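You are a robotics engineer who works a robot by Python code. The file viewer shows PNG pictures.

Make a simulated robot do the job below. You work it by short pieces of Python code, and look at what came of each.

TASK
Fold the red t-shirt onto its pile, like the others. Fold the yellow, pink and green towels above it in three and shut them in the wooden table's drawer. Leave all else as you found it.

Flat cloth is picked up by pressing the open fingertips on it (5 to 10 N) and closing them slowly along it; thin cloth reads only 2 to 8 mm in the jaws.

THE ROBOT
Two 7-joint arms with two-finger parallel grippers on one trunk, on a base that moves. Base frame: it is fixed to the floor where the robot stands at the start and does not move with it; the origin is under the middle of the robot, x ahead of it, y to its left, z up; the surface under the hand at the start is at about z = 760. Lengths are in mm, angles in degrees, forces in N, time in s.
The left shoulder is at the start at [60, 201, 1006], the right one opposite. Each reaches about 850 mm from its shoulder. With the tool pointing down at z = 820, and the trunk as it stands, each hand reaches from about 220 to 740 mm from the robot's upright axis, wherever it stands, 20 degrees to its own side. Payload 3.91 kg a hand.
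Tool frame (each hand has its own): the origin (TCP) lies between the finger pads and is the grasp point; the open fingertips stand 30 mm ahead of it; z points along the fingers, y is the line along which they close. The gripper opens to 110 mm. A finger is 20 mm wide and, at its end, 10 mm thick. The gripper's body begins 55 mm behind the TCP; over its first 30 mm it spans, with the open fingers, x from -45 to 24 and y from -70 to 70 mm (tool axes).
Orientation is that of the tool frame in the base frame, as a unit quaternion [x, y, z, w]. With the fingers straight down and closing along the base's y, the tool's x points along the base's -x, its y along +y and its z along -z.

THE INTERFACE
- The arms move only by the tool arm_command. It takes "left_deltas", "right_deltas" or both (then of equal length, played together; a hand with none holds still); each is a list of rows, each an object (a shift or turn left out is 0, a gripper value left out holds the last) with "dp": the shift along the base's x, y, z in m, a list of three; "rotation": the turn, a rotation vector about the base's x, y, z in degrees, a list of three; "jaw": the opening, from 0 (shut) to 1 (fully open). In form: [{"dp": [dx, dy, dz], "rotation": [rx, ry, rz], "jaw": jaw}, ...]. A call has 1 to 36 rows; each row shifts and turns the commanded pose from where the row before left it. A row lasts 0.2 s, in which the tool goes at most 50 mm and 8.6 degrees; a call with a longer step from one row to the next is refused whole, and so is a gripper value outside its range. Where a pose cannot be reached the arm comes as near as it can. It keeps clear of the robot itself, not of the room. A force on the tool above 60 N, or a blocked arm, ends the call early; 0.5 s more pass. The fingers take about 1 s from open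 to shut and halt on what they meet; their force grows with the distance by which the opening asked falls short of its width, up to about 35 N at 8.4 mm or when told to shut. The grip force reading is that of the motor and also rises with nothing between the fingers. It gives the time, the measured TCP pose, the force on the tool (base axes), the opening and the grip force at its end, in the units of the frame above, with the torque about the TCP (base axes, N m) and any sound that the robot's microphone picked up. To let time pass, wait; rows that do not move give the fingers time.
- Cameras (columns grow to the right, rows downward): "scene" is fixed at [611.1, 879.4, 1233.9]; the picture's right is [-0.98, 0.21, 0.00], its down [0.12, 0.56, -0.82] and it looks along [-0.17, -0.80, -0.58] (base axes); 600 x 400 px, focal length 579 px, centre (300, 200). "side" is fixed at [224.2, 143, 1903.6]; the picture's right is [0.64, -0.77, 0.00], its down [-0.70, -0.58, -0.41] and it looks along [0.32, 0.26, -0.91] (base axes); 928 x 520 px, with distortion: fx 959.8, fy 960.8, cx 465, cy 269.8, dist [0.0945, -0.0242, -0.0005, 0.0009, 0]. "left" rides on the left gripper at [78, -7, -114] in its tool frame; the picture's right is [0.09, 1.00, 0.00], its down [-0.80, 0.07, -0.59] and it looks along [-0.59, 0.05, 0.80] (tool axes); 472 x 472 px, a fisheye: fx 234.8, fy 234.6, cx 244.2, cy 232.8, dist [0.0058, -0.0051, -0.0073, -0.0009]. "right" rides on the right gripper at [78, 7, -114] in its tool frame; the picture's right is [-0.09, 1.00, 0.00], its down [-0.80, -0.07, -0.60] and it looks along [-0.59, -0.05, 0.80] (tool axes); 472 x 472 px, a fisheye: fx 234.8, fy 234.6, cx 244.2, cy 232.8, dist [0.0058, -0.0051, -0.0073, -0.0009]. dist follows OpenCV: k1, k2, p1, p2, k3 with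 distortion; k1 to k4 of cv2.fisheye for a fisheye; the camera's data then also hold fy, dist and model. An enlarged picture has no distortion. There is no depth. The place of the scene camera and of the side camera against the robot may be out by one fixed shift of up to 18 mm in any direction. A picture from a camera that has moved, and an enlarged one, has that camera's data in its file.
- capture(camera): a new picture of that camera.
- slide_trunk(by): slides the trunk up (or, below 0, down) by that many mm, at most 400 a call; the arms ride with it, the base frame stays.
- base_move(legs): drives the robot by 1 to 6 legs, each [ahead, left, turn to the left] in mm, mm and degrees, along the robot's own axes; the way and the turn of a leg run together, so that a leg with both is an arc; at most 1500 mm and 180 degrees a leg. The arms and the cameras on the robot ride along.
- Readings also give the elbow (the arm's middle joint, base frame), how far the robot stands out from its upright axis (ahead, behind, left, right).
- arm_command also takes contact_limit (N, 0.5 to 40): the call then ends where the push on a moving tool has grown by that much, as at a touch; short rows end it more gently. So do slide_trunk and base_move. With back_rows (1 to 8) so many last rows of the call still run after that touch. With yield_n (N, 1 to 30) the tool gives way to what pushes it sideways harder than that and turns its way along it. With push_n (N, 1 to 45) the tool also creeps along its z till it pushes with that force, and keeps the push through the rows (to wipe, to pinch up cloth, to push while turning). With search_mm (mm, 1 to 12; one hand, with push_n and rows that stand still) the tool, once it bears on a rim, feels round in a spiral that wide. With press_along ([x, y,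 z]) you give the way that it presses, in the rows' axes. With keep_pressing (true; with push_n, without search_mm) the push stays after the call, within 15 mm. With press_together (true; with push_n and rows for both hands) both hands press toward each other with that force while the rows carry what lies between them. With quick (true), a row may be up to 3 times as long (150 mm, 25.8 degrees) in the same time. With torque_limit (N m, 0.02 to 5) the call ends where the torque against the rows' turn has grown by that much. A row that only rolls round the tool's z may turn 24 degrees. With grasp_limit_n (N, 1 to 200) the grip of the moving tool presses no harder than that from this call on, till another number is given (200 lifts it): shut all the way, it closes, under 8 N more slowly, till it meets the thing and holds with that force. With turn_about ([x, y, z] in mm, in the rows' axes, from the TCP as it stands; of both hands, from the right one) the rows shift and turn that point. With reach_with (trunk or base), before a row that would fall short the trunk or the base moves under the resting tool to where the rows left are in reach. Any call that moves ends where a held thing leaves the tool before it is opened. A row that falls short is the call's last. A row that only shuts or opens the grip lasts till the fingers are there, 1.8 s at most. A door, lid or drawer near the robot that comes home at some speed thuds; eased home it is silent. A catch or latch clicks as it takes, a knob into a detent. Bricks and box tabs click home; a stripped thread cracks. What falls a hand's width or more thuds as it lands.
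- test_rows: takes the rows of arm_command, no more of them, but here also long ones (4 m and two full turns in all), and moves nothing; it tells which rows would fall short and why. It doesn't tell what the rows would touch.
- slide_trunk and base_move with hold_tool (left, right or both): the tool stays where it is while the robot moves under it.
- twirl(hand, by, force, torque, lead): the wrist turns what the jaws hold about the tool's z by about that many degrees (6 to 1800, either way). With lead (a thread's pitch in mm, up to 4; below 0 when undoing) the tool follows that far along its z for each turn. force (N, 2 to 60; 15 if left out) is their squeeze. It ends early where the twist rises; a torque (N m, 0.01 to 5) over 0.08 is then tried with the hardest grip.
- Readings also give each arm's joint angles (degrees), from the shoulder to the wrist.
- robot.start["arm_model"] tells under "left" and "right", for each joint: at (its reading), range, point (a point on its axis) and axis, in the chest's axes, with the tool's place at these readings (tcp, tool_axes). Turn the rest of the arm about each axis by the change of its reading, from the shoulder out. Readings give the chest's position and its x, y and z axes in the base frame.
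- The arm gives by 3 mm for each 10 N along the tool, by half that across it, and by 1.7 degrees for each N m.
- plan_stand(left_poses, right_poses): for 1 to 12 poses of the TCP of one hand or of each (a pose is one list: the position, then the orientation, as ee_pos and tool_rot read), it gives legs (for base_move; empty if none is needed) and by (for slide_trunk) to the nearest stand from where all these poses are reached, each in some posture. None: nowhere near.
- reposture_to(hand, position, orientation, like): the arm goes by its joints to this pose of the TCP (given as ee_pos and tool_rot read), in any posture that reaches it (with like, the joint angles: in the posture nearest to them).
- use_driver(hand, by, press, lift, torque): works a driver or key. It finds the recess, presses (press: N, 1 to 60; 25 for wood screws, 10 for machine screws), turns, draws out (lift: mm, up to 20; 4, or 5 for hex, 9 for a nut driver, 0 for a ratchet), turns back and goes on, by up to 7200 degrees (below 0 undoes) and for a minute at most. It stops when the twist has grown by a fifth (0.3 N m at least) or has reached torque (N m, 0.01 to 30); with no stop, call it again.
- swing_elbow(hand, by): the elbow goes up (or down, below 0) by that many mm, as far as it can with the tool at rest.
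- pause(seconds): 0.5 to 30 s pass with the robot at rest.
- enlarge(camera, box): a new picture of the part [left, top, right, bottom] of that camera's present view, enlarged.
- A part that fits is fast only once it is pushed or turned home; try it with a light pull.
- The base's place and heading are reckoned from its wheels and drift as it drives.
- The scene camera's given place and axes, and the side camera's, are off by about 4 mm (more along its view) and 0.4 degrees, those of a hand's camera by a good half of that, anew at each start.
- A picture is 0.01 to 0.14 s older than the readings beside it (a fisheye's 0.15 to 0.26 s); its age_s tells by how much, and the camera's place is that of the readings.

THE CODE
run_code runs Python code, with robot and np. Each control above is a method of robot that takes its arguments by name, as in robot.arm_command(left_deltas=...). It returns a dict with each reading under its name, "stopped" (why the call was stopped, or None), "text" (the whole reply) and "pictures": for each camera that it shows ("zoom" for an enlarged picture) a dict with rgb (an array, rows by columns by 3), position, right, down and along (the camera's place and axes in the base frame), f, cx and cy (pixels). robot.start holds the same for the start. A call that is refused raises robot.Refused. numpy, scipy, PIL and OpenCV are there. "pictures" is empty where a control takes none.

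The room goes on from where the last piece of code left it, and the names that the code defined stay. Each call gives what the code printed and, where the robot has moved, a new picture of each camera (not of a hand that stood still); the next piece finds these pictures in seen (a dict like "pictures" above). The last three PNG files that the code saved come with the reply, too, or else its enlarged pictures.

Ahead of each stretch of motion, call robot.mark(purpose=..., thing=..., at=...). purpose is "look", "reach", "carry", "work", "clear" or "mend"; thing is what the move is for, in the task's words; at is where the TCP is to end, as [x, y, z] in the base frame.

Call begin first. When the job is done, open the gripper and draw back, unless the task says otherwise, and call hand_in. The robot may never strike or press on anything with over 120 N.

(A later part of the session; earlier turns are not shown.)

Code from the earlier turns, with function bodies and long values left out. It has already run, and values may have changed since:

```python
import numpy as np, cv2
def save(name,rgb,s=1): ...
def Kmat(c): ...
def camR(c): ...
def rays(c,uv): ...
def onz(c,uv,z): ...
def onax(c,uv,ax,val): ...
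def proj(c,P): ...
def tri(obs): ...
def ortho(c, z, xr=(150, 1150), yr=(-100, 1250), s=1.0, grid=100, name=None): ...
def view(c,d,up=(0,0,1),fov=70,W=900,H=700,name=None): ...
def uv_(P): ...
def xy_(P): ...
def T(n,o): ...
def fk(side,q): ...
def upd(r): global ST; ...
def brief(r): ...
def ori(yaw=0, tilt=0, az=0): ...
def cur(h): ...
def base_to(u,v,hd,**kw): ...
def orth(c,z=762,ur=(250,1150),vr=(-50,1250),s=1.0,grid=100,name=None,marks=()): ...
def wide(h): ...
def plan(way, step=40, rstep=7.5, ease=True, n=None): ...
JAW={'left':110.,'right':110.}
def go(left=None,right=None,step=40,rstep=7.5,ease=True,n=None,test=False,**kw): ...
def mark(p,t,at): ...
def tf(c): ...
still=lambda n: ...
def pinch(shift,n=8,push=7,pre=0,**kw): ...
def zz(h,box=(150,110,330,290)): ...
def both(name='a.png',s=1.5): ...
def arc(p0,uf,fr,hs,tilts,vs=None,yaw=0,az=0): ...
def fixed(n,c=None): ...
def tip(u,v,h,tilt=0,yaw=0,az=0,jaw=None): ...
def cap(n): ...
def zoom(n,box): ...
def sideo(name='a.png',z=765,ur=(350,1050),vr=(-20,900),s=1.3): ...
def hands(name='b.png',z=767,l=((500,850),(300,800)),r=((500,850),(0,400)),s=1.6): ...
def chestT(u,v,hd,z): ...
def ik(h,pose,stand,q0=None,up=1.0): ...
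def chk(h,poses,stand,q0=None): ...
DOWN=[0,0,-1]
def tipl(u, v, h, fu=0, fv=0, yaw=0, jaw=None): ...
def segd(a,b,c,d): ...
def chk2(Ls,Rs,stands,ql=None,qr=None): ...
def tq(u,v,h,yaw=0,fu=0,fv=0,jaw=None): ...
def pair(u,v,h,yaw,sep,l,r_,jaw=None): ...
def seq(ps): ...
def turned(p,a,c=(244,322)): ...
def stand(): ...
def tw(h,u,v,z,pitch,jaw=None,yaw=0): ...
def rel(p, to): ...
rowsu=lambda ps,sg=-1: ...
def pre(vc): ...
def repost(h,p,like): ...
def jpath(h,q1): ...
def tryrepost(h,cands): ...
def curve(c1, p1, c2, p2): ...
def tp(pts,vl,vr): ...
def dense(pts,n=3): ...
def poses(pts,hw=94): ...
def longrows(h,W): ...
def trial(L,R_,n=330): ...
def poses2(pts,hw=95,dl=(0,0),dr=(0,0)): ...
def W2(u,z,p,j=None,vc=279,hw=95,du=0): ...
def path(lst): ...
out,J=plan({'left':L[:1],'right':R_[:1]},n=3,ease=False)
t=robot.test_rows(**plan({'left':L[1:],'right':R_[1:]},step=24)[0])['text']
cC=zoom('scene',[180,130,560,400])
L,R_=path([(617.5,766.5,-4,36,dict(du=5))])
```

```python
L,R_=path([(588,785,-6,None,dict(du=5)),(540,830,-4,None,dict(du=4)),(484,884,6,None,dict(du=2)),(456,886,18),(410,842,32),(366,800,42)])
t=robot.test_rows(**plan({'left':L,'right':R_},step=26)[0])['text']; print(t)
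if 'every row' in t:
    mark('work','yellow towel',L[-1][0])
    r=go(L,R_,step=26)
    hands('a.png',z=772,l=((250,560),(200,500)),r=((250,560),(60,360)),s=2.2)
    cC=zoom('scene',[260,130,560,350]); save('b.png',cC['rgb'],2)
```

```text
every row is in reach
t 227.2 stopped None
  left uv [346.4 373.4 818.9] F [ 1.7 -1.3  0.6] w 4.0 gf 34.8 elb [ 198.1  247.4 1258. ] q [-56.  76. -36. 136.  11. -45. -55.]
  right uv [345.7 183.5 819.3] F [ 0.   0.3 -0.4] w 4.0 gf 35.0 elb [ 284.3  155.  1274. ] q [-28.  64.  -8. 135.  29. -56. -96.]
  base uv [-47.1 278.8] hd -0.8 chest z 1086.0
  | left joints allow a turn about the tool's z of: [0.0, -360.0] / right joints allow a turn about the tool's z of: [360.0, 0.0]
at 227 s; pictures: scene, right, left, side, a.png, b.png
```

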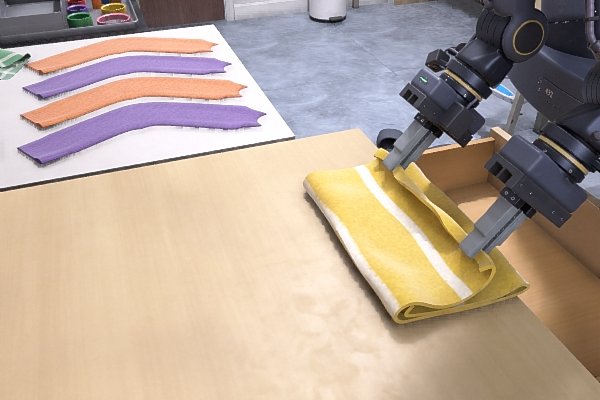

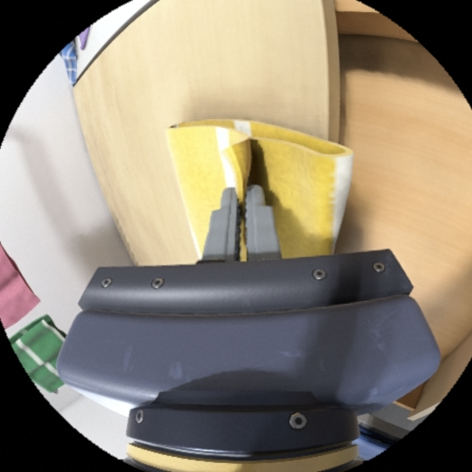

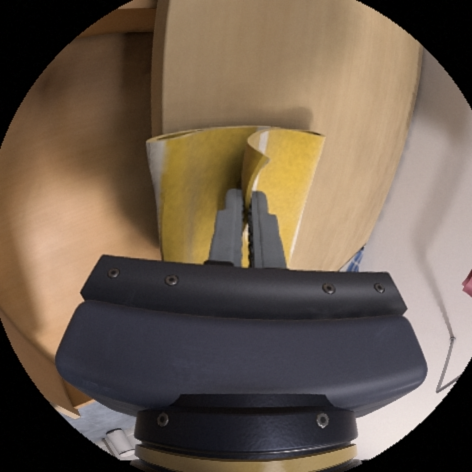

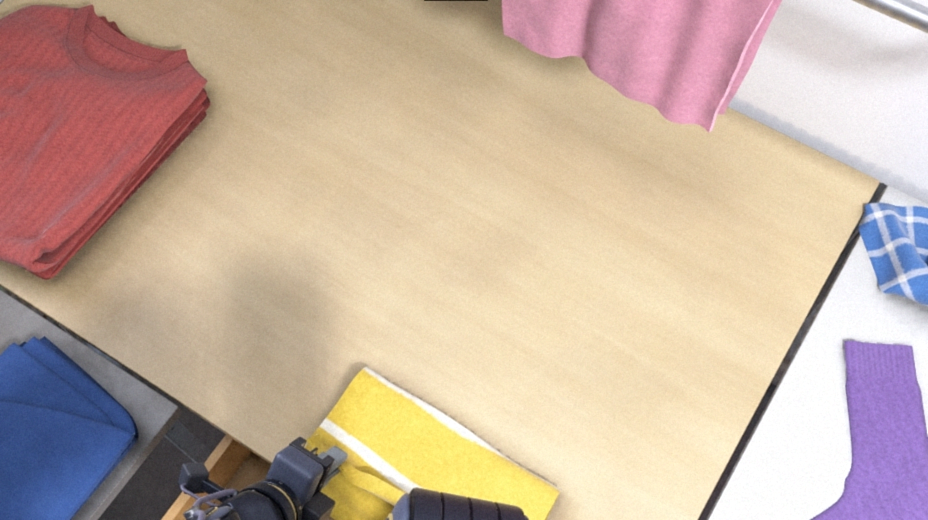

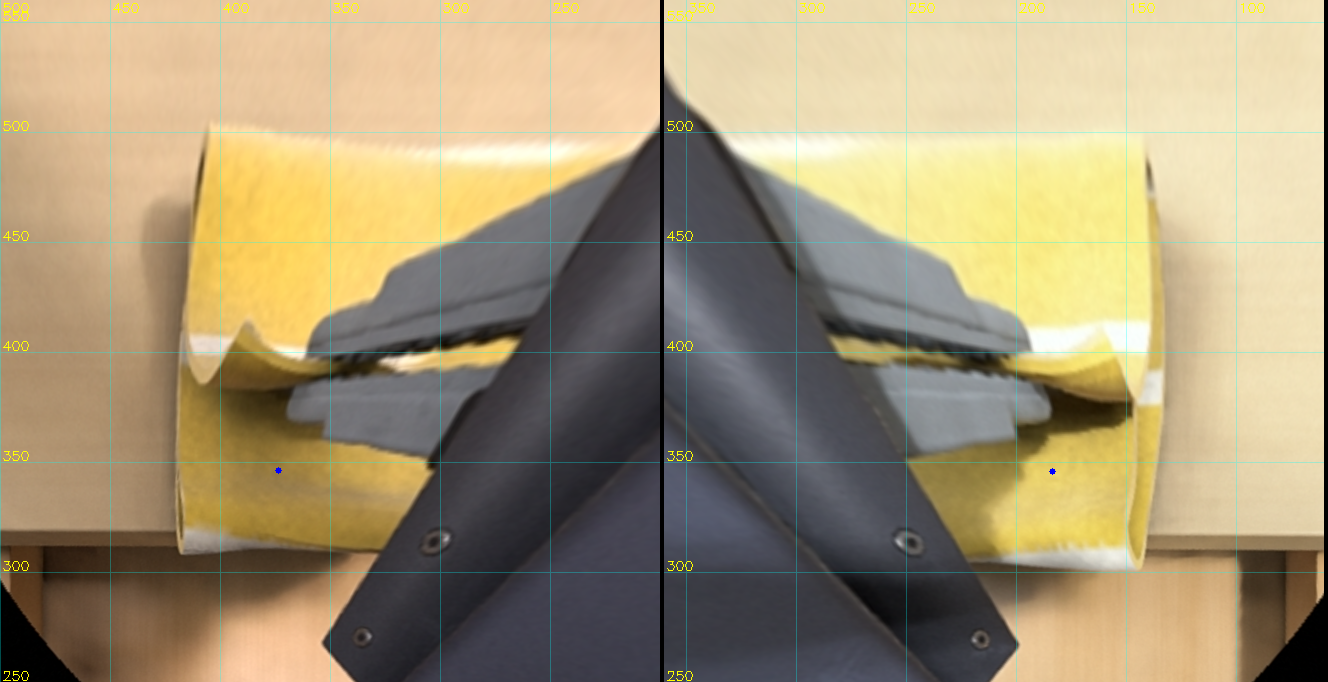

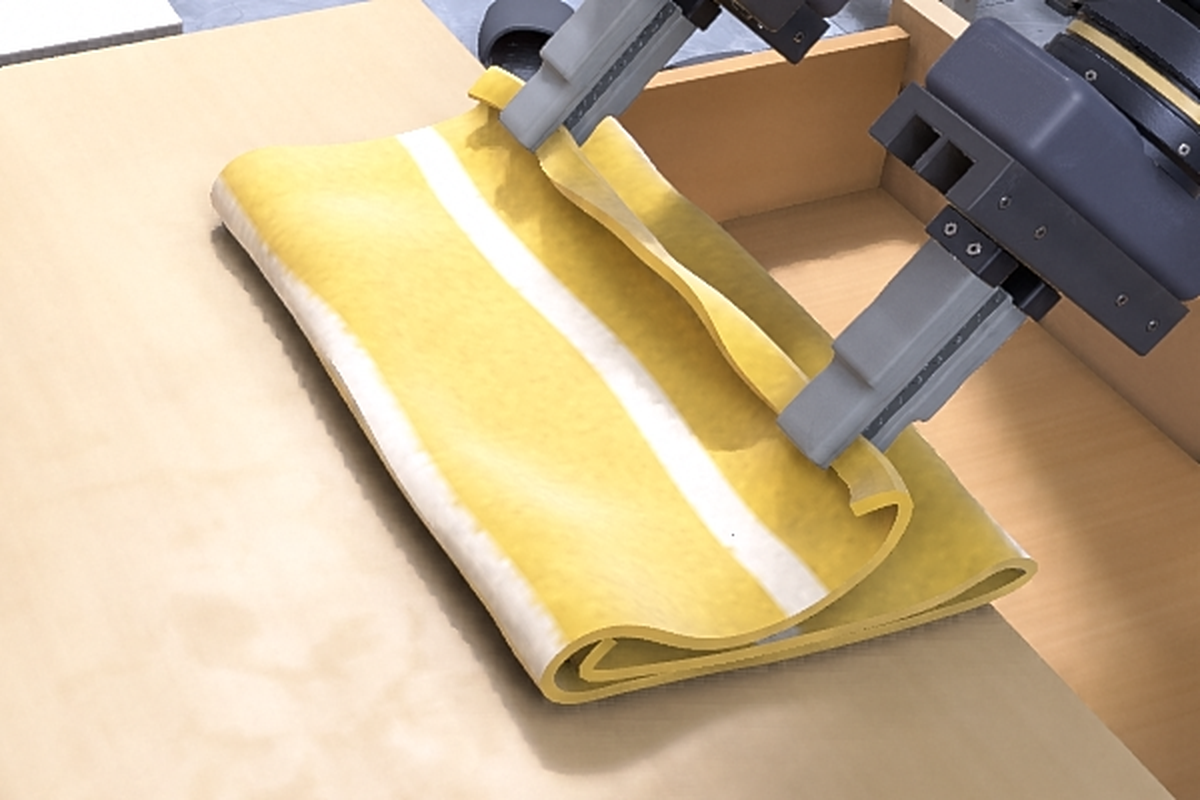

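```python
fin=[(341,785,42),(338,787,42),(300,788,42)]
print(trial(*path(fin)))
to=(-150,279,0); s_=stand()
def relp(lst,to):
    L,R_=path(lst); return [rel(p,to) for p in L],[rel(p,to) for p in R_]
nxt=[(300,765,58),(326,762,60),(330,800,55),(335,900,35),(300,900,20),(295,790,10),(170,660,3),(170,800,0)]
A=path(fin[:2]); B=relp(nxt,to)
print(trial(A[0]+B[0],A[1]+B[1],700))
zr=zoom('right',[150,90,370,200]); save('a.png',zr['rgb'],2)
```

```text
left hand: row 3 (row 3: the arm would meet the robot's body; short by 11.0 mm and 0.0 degrees; the last pose is in reach with the trunk moved by -50.0 mm)
right hand: row 3 (row 3: the arm would meet the robot's body; short by 11.0 mm and 0.0 degrees; the last pose is in reach with the trunk moved by -50.0 mm)
every row is in reach
at 227 s; pictures: scene, side, a.png
```

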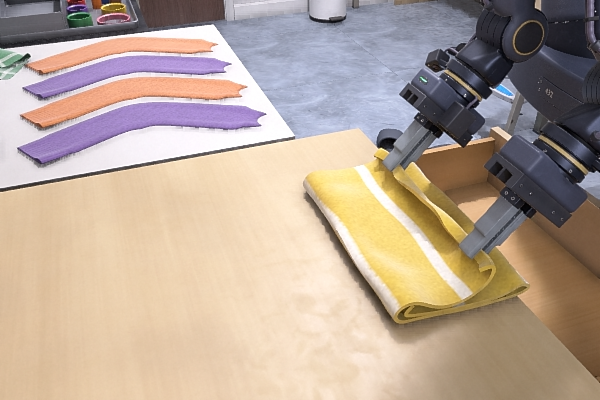

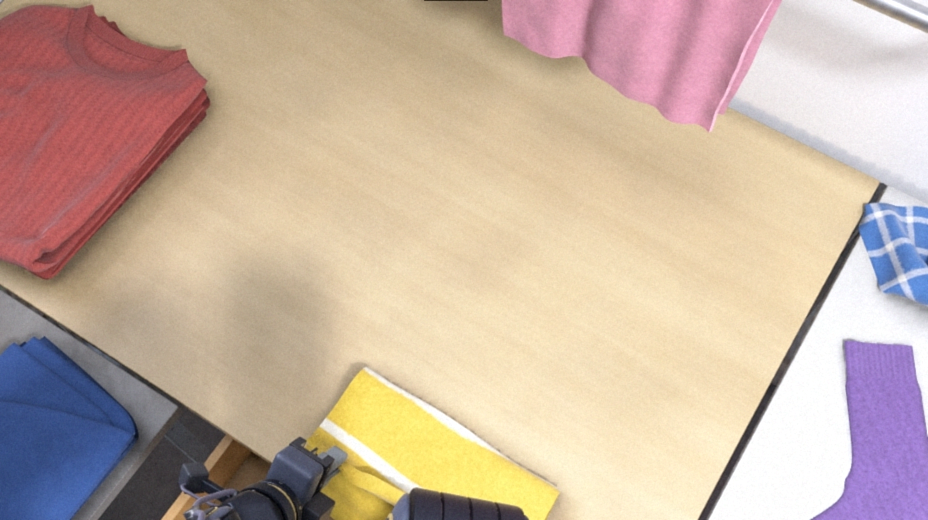

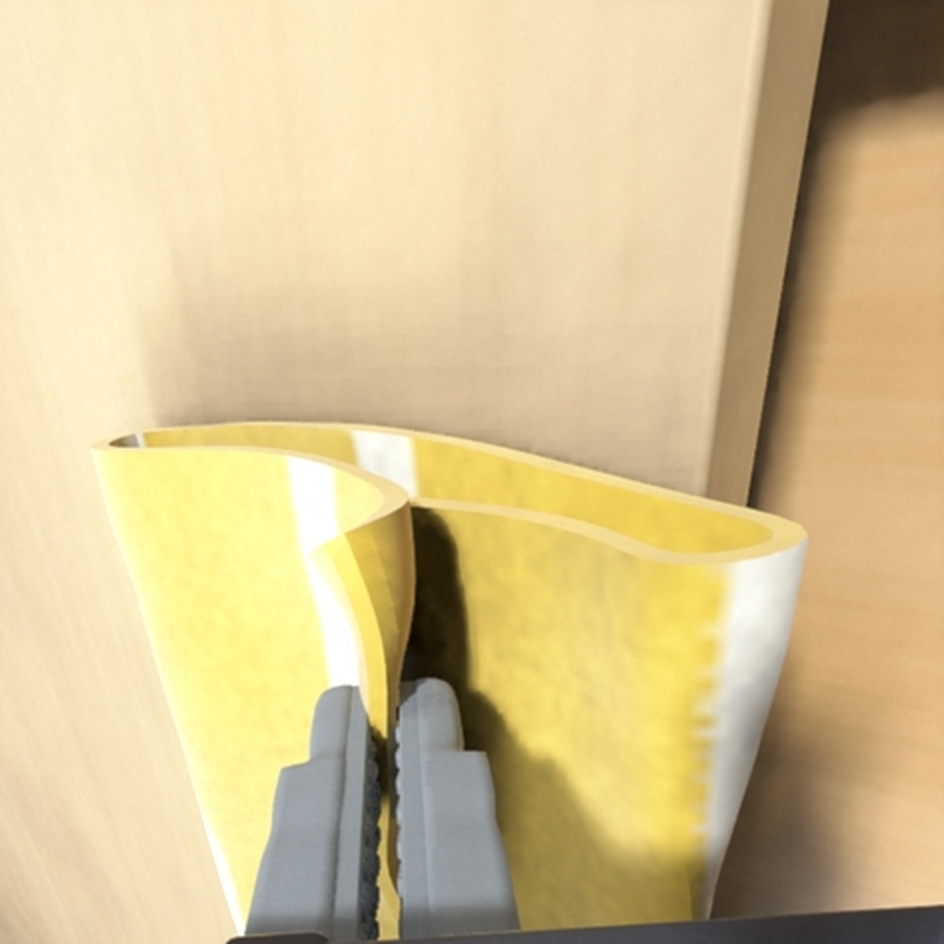

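```python
mark('work','yellow towel',W2(340,785,42)[0][0])
r=go(*path([(340,785,41,0)]),step=10)
mark('clear','yellow towel',W2(337,785,38)[0][0])
L,R_=path([(337,785,38,17)])
out,J=plan({'left':L,'right':R_},n=3,ease=False)
for k in out: out[k]+=still(1)
r=brief(robot.arm_command(**out)); JAW.update(J)
both('a.png',1.8)
cC=zoom('scene',[260,130,560,350]); save('b.png',cC['rgb'],2)
```

```text
t 228.8 stopped None
  left uv [319.5 374.  807.7] F [ 1.9 -1.3  0.4] w 4.0 gf 34.5 elb [ 222.5  265.5 1253. ] q [-51.  75. -28. 139.  20. -52. -64.]
  right uv [320.5 183.9 807.6] F [ 0.   0.5 -0.1] w 4.0 gf 35.2 elb [ 291.3  170.3 1255. ] q [-29.  68.  -7. 138.  30. -62. -93.]
  base uv [-47.1 278.8] hd -0.8 chest z 1084.9
  | left joints allow a turn about the tool's z of: [0.0, -350.0] / right joints allow a turn about the tool's z of: [360.0, 0.0]
t 230.0 stopped None
  left uv [318.6 374.7 809.1] F [ 1.8 -1.   0.6] w 17.2 gf 0.0 elb [ 225.1  278.3 1266. ] q [-50.  72. -28. 139.  16. -48. -65.]
  right uv [318.8 184.6 808.8] F [-0.1 -0.1  0. ] w 17.2 gf 0.0 elb [ 285.6  165.  1267. ] q [-29.  66.  -7. 137.  31. -56. -95.]
  base uv [-47.1 278.8] hd -0.8 chest z 1084.9
  | left joints allow a turn about the tool's z of: [10.0, -360.0] / right joints allow a turn about the tool's z of: [360.0, 0.0]
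at 230 s; pictures: scene, right, left, side, a.png, b.png
```

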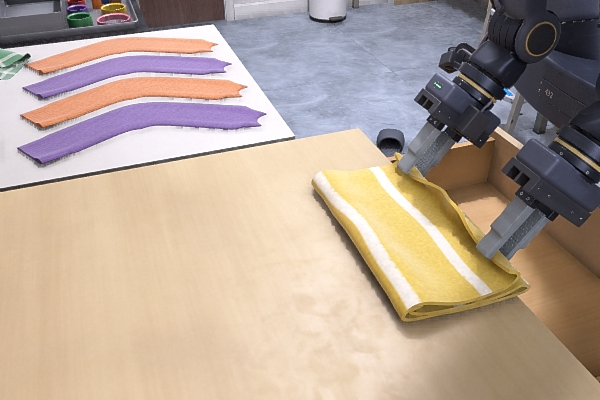

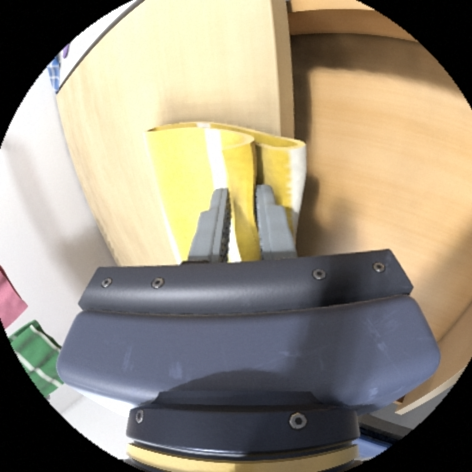

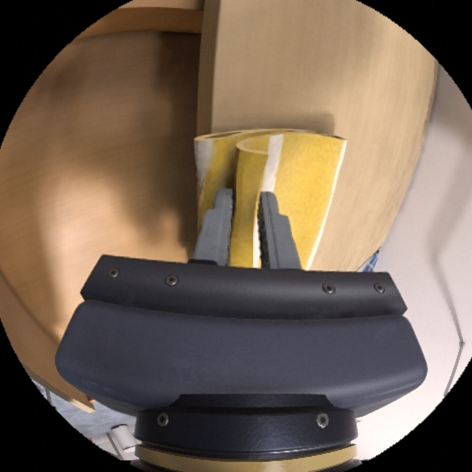

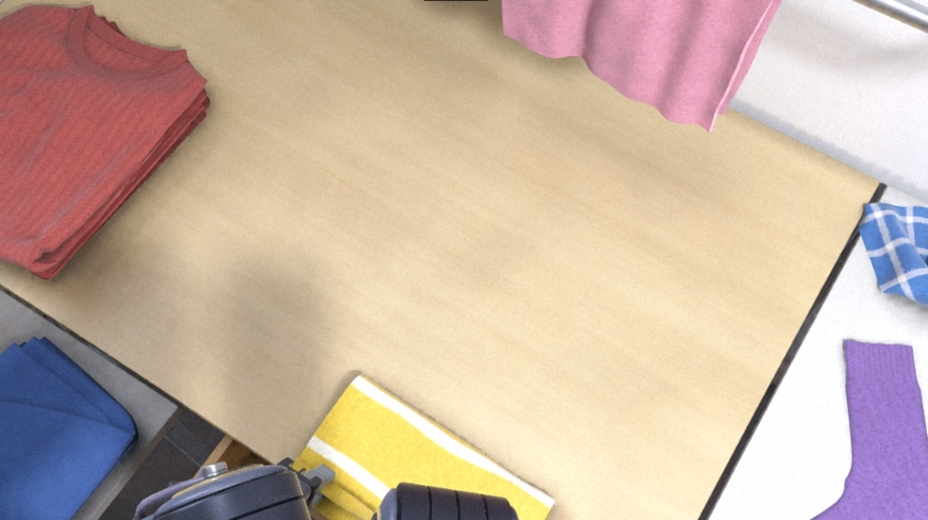

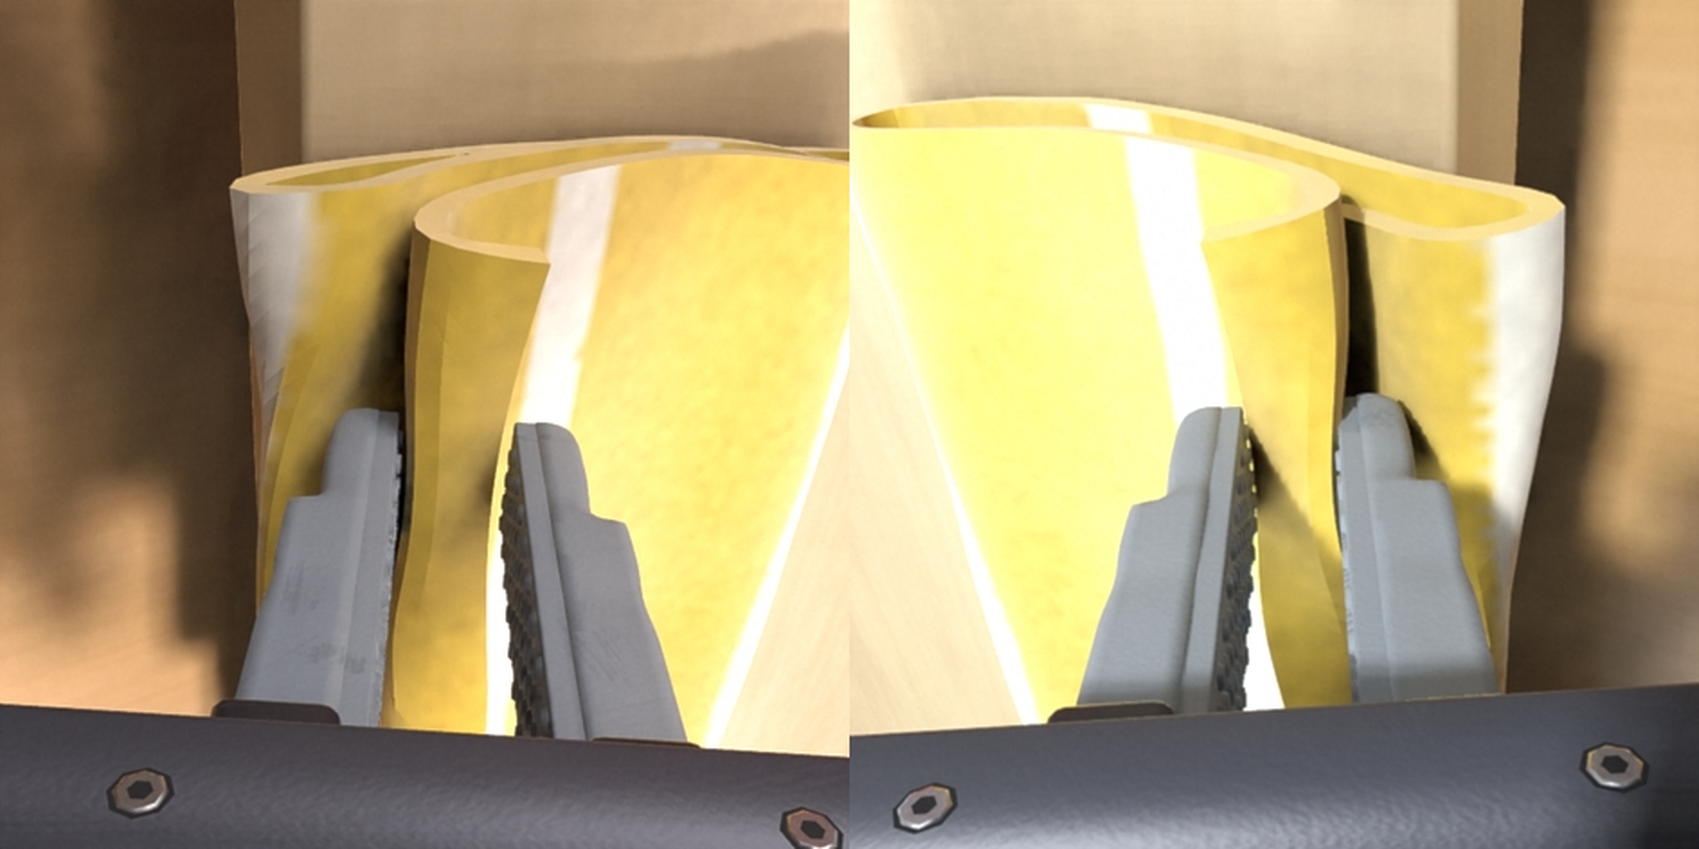

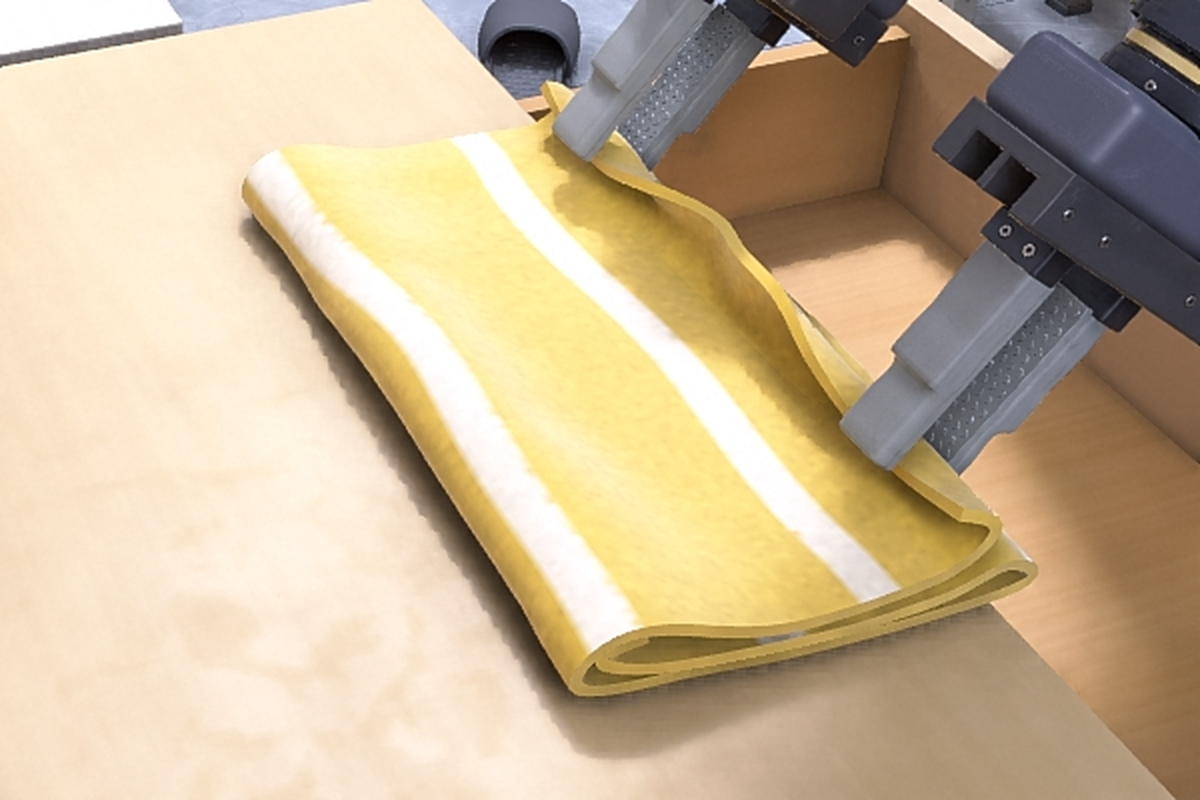

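```python
L,R_=path([(343,782,20,26),(334,780,10,26)])
t=robot.test_rows(**plan({'left':L,'right':R_},step=12)[0])['text']; print(t)
mark('work','yellow towel',W2(240,780,10)[0][0])
r=go(L,R_,step=12)
r=base_to(-143,279,-0.4)
both('a.png',1.8)
cC=zoom('scene',[260,130,560,350]); save('b.png',cC['rgb'],2)
hands('c.png',z=772,l=((250,520),(200,500)),r=((250,520),(60,360)),s=2.2)
```

```text
every row is in reach
t 231.6 stopped None
  left uv [329.3 373.4 809.7] F [ 0.7 -0.2  0.6] w 26.4 gf 0.1 elb [ 239.   373.3 1320. ] q [-38.  57. -27. 125.   3.   0. -71.]
  right uv [328.5 183.9 809.2] F [-0.1 -0.1  0. ] w 26.0 gf 0.0 elb [ 232.6  184.7 1319. ] q [ -41.   58.  -27.  124.   47.    1. -114.]
  base uv [-47.1 278.8] hd -0.8 chest z 1084.9
  | left joints allow a turn about the tool's z of: [260.0, -360.0] / right joints allow a turn about the tool's z of: [360.0, -270.0]
leg [-95.9  -0.8   0.4]
t 237.7 stopped None
  left uv [232.7 376.1 809.6] F [ 0.5 -0.3  0.5] w 26.4 gf 0.0 elb [ 143.5  375.1 1320. ] q [-38.  57. -27. 125.   3.   0. -71.]
  right uv [233.8 186.4 809.5] F [-0.2 -0.2  0. ] w 26.0 gf 0.0 elb [ 138.2  187.4 1319. ] q [ -41.   58.  -27.  124.   47.    1. -114.]
  base uv [-139.   276.4] hd 0.2 chest z 1084.9
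at 238 s; pictures: scene, right, left, side, a.png, b.png, c.png
```

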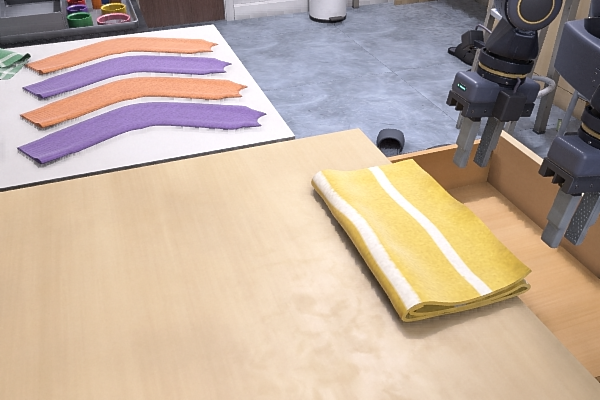

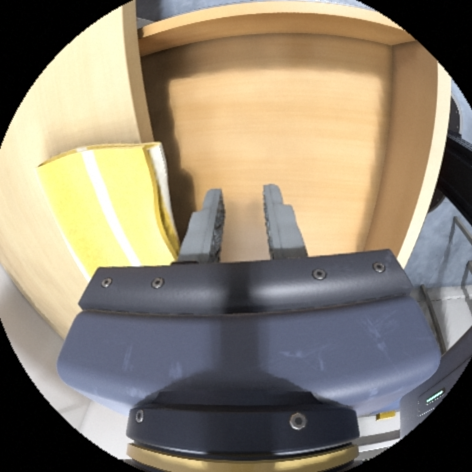

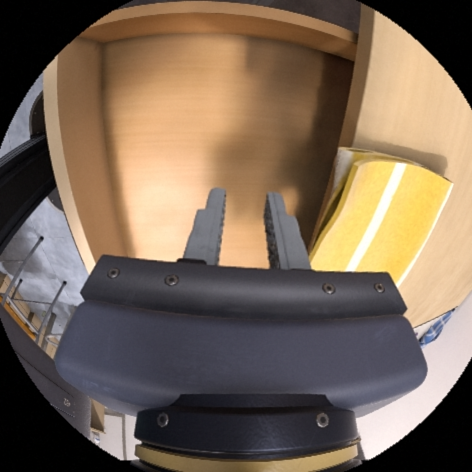

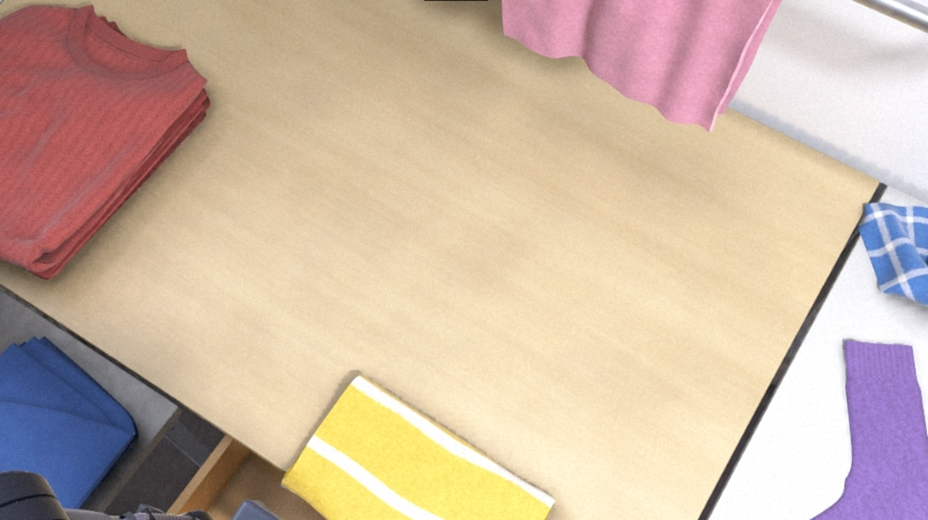

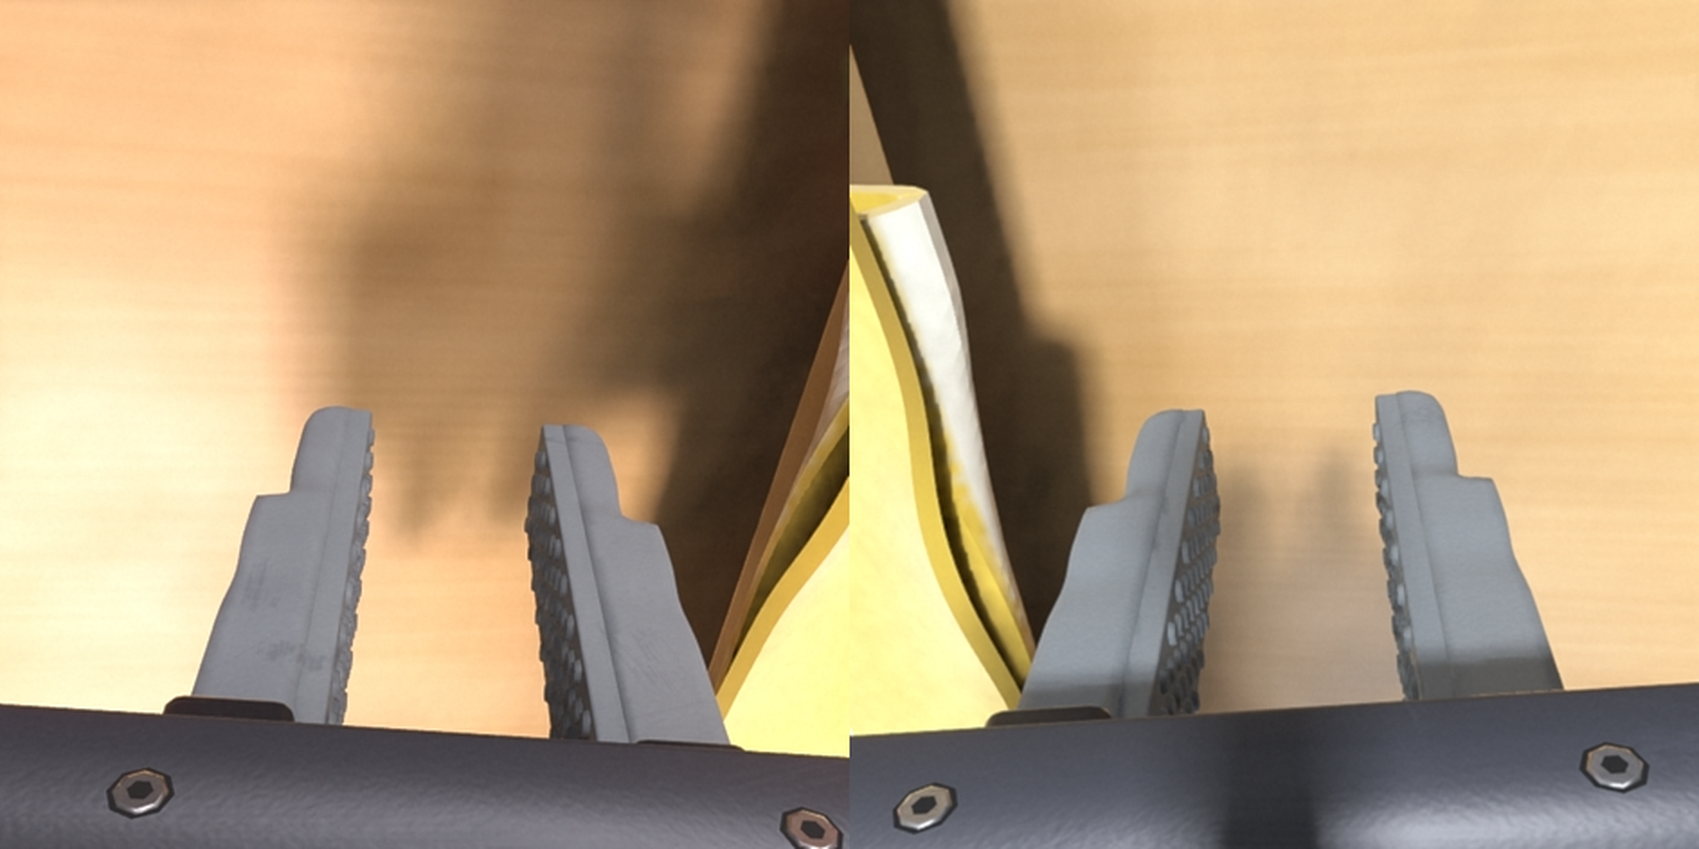

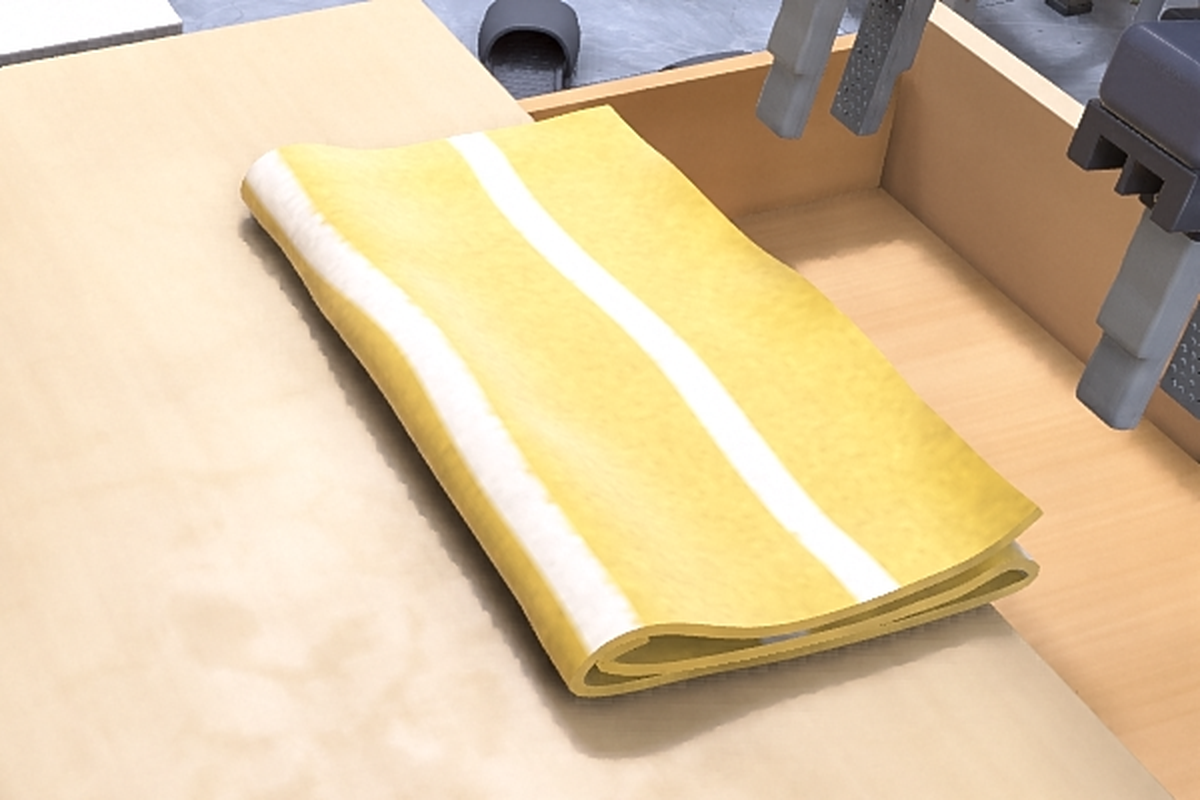

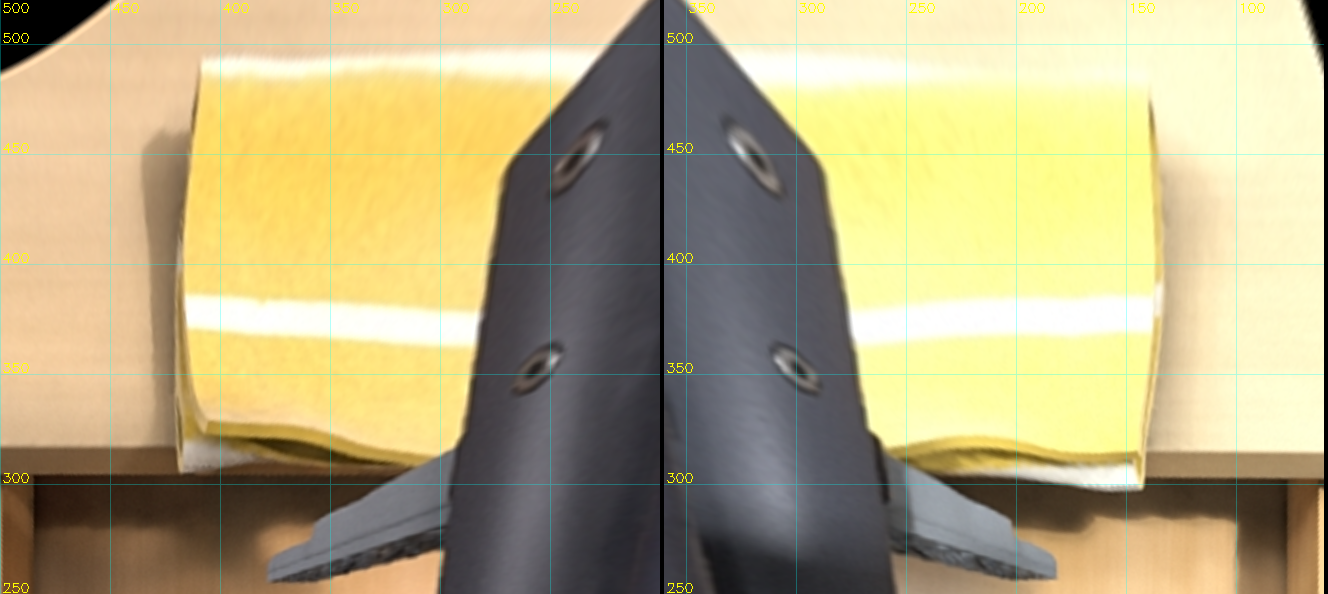

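```python
cL=cap('left'); cR=cap('right'); a,b=tf(cL),tf(cR)
print(a['position'],b['position'])
save('a.png',np.hstack([orth(cL,z=760,ur=(40,400),vr=(250,560),s=2.4,grid=25),orth(cR,z=760,ur=(40,400),vr=(0,310),s=2.4,grid=25)]),1)
save('b.png',np.hstack([orth(cL,z=637,ur=(40,420),vr=(250,560),s=2.2,grid=25),orth(cR,z=637,ur=(40,420),vr=(0,310),s=2.2,grid=25)]),1)
save('c.png',np.hstack([orth(cL,z=735,ur=(20,200),vr=(250,560),s=2.2,grid=25),orth(cR,z=735,ur=(20,200),vr=(0,310),s=2.2,grid=25)]),1)
```

```text
[205.8 452.9 920.7] [207.7 108.6 920.7]
at 238 s; pictures: a.png, b.png, c.png
```

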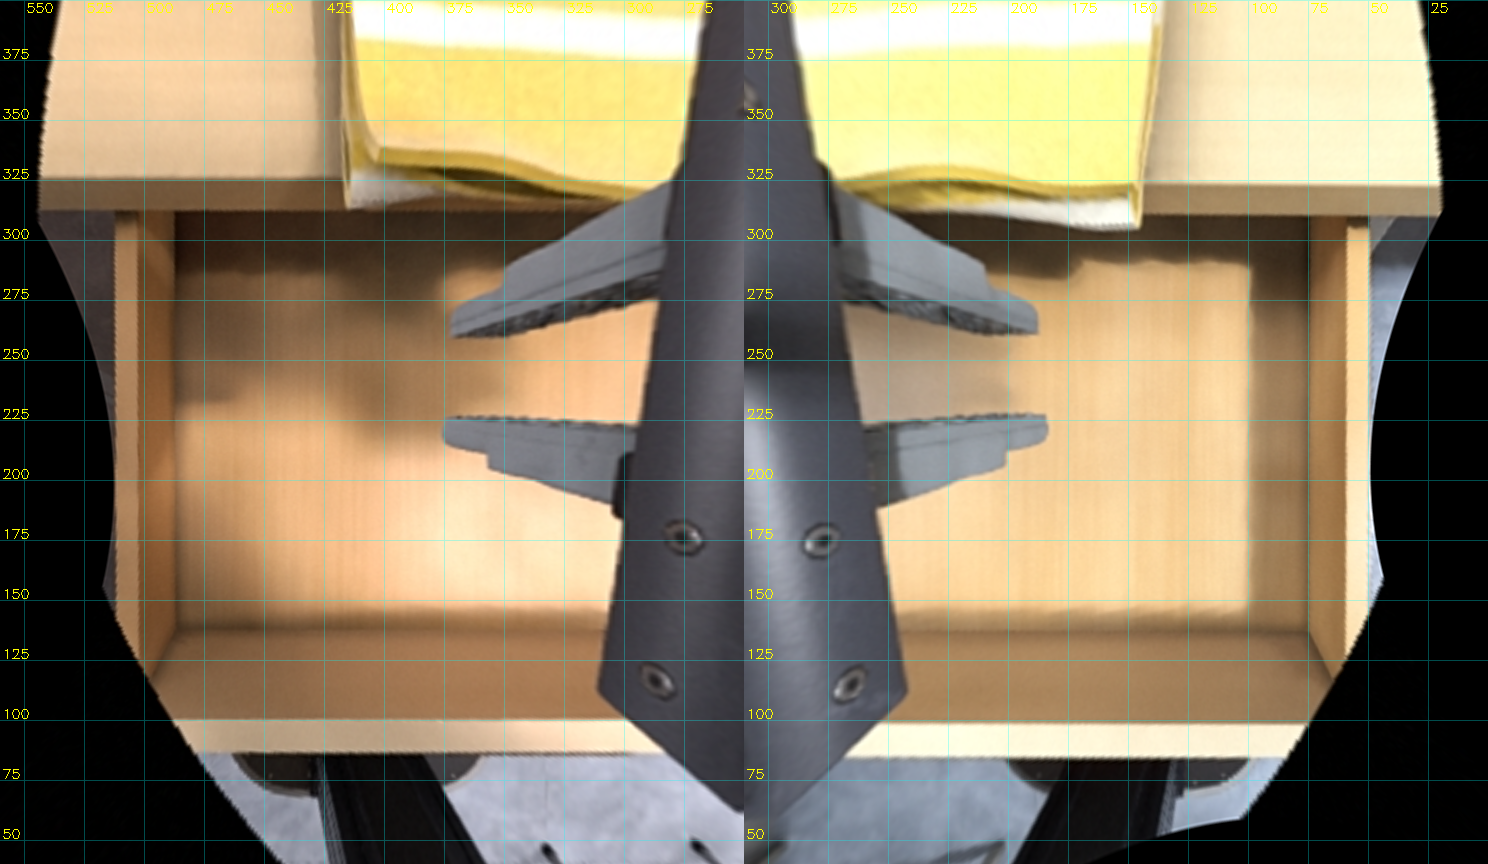

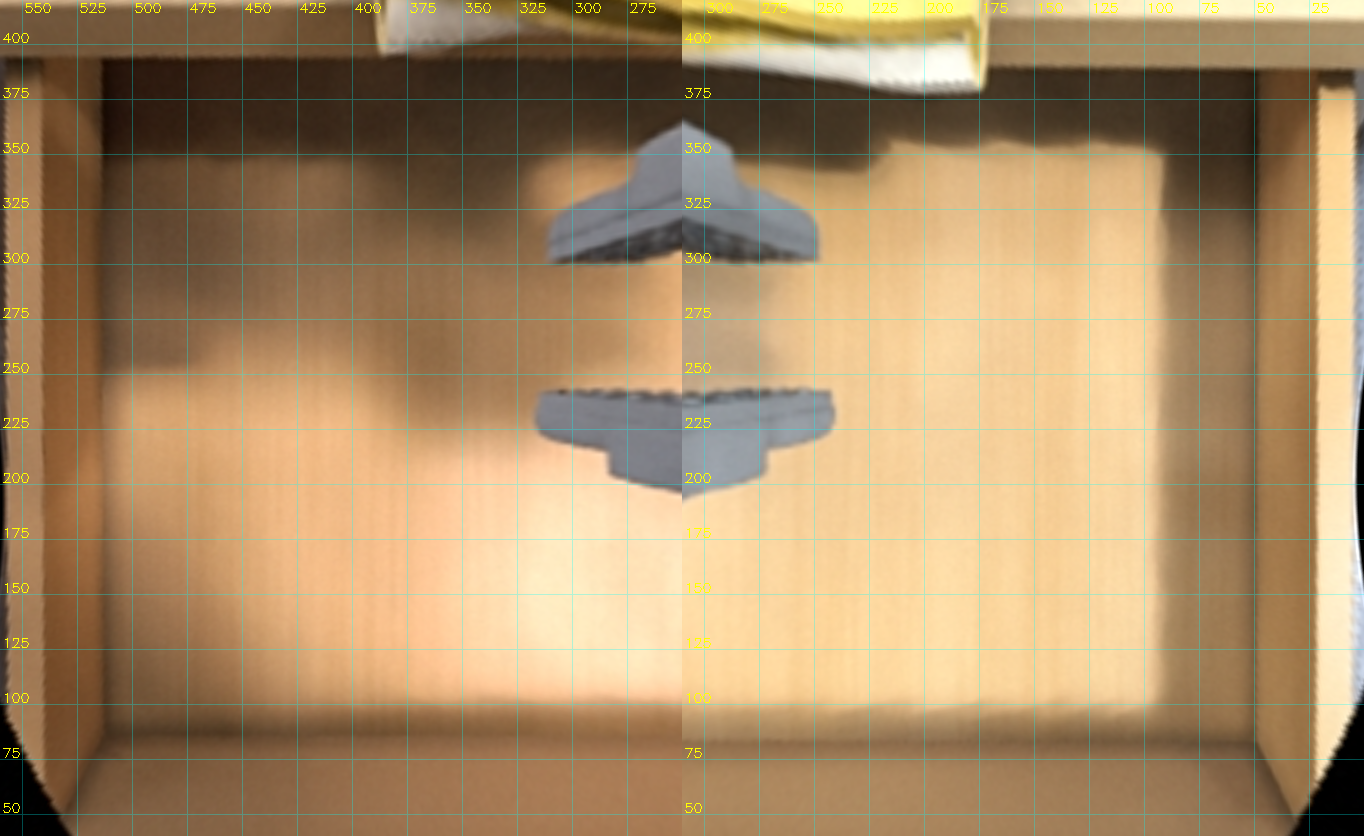

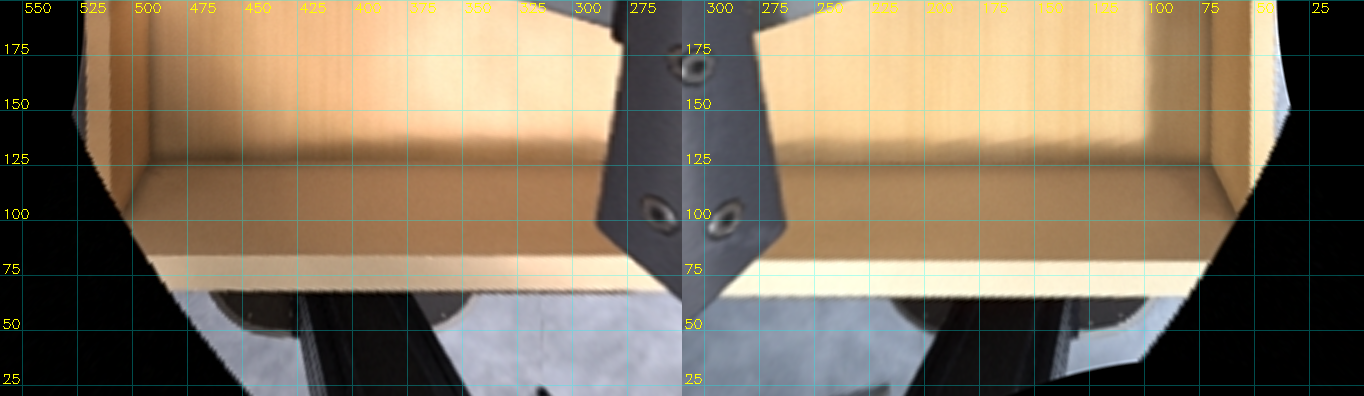

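```python
def edgepose(ul,ur,zt,p,j,back=0,vl=383,vr=176):
    n_=np.array([np.cos(np.radians(p)),np.sin(np.radians(p))]); d_=np.array([n_[1],-n_[0]]); out=[]
    for h,u,v in(('left',ul,vl),('right',ur,vr)):
        c=np.array([u,zt])-j/2*n_-back*d_; out.append(tw(h,c[0],v,c[1],p,j))
    return out
P=[edgepose(338,336.3,773,40,45,back=b_) for b_ in (30,6,0)]
L=[p[0] for p in P]; R_=[p[1] for p in P]
t=robot.test_rows(**plan({'left':L,'right':R_},step=14)[0])['text']; print(t)
mark('reach','yellow towel',L[-1][0])
r=go(L,R_,step=14)
both('a.png',1.8)
cC=zoom('scene',[420,200,600,340]); save('b.png',cC['rgb'],2)
```

```text
every row is in reach
t 239.7 stopped None
  left uv [301.  382.2 781.3] F [ 1.  -1.2  1.8] w 45.4 gf 0.1 elb [ 165.3  299.9 1240. ] q [-42.  75. -32. 125.  10. -42. -67.]
  right uv [299.9 175.7 781.1] F [-0.6  0.   0.8] w 45.2 gf 0.7 elb [ 215.4  127.4 1243. ] q [ -20.   67.   -9.  125.   25.  -50. -102.]
  base uv [-139.1  276.4] hd 0.2 chest z 1084.8
  | left joints allow a turn about the tool's z of: [50.0, -360.0] / right joints allow a turn about the tool's z of: [360.0, -30.0]
at 240 s; pictures: scene, right, left, side, a.png, b.png
```

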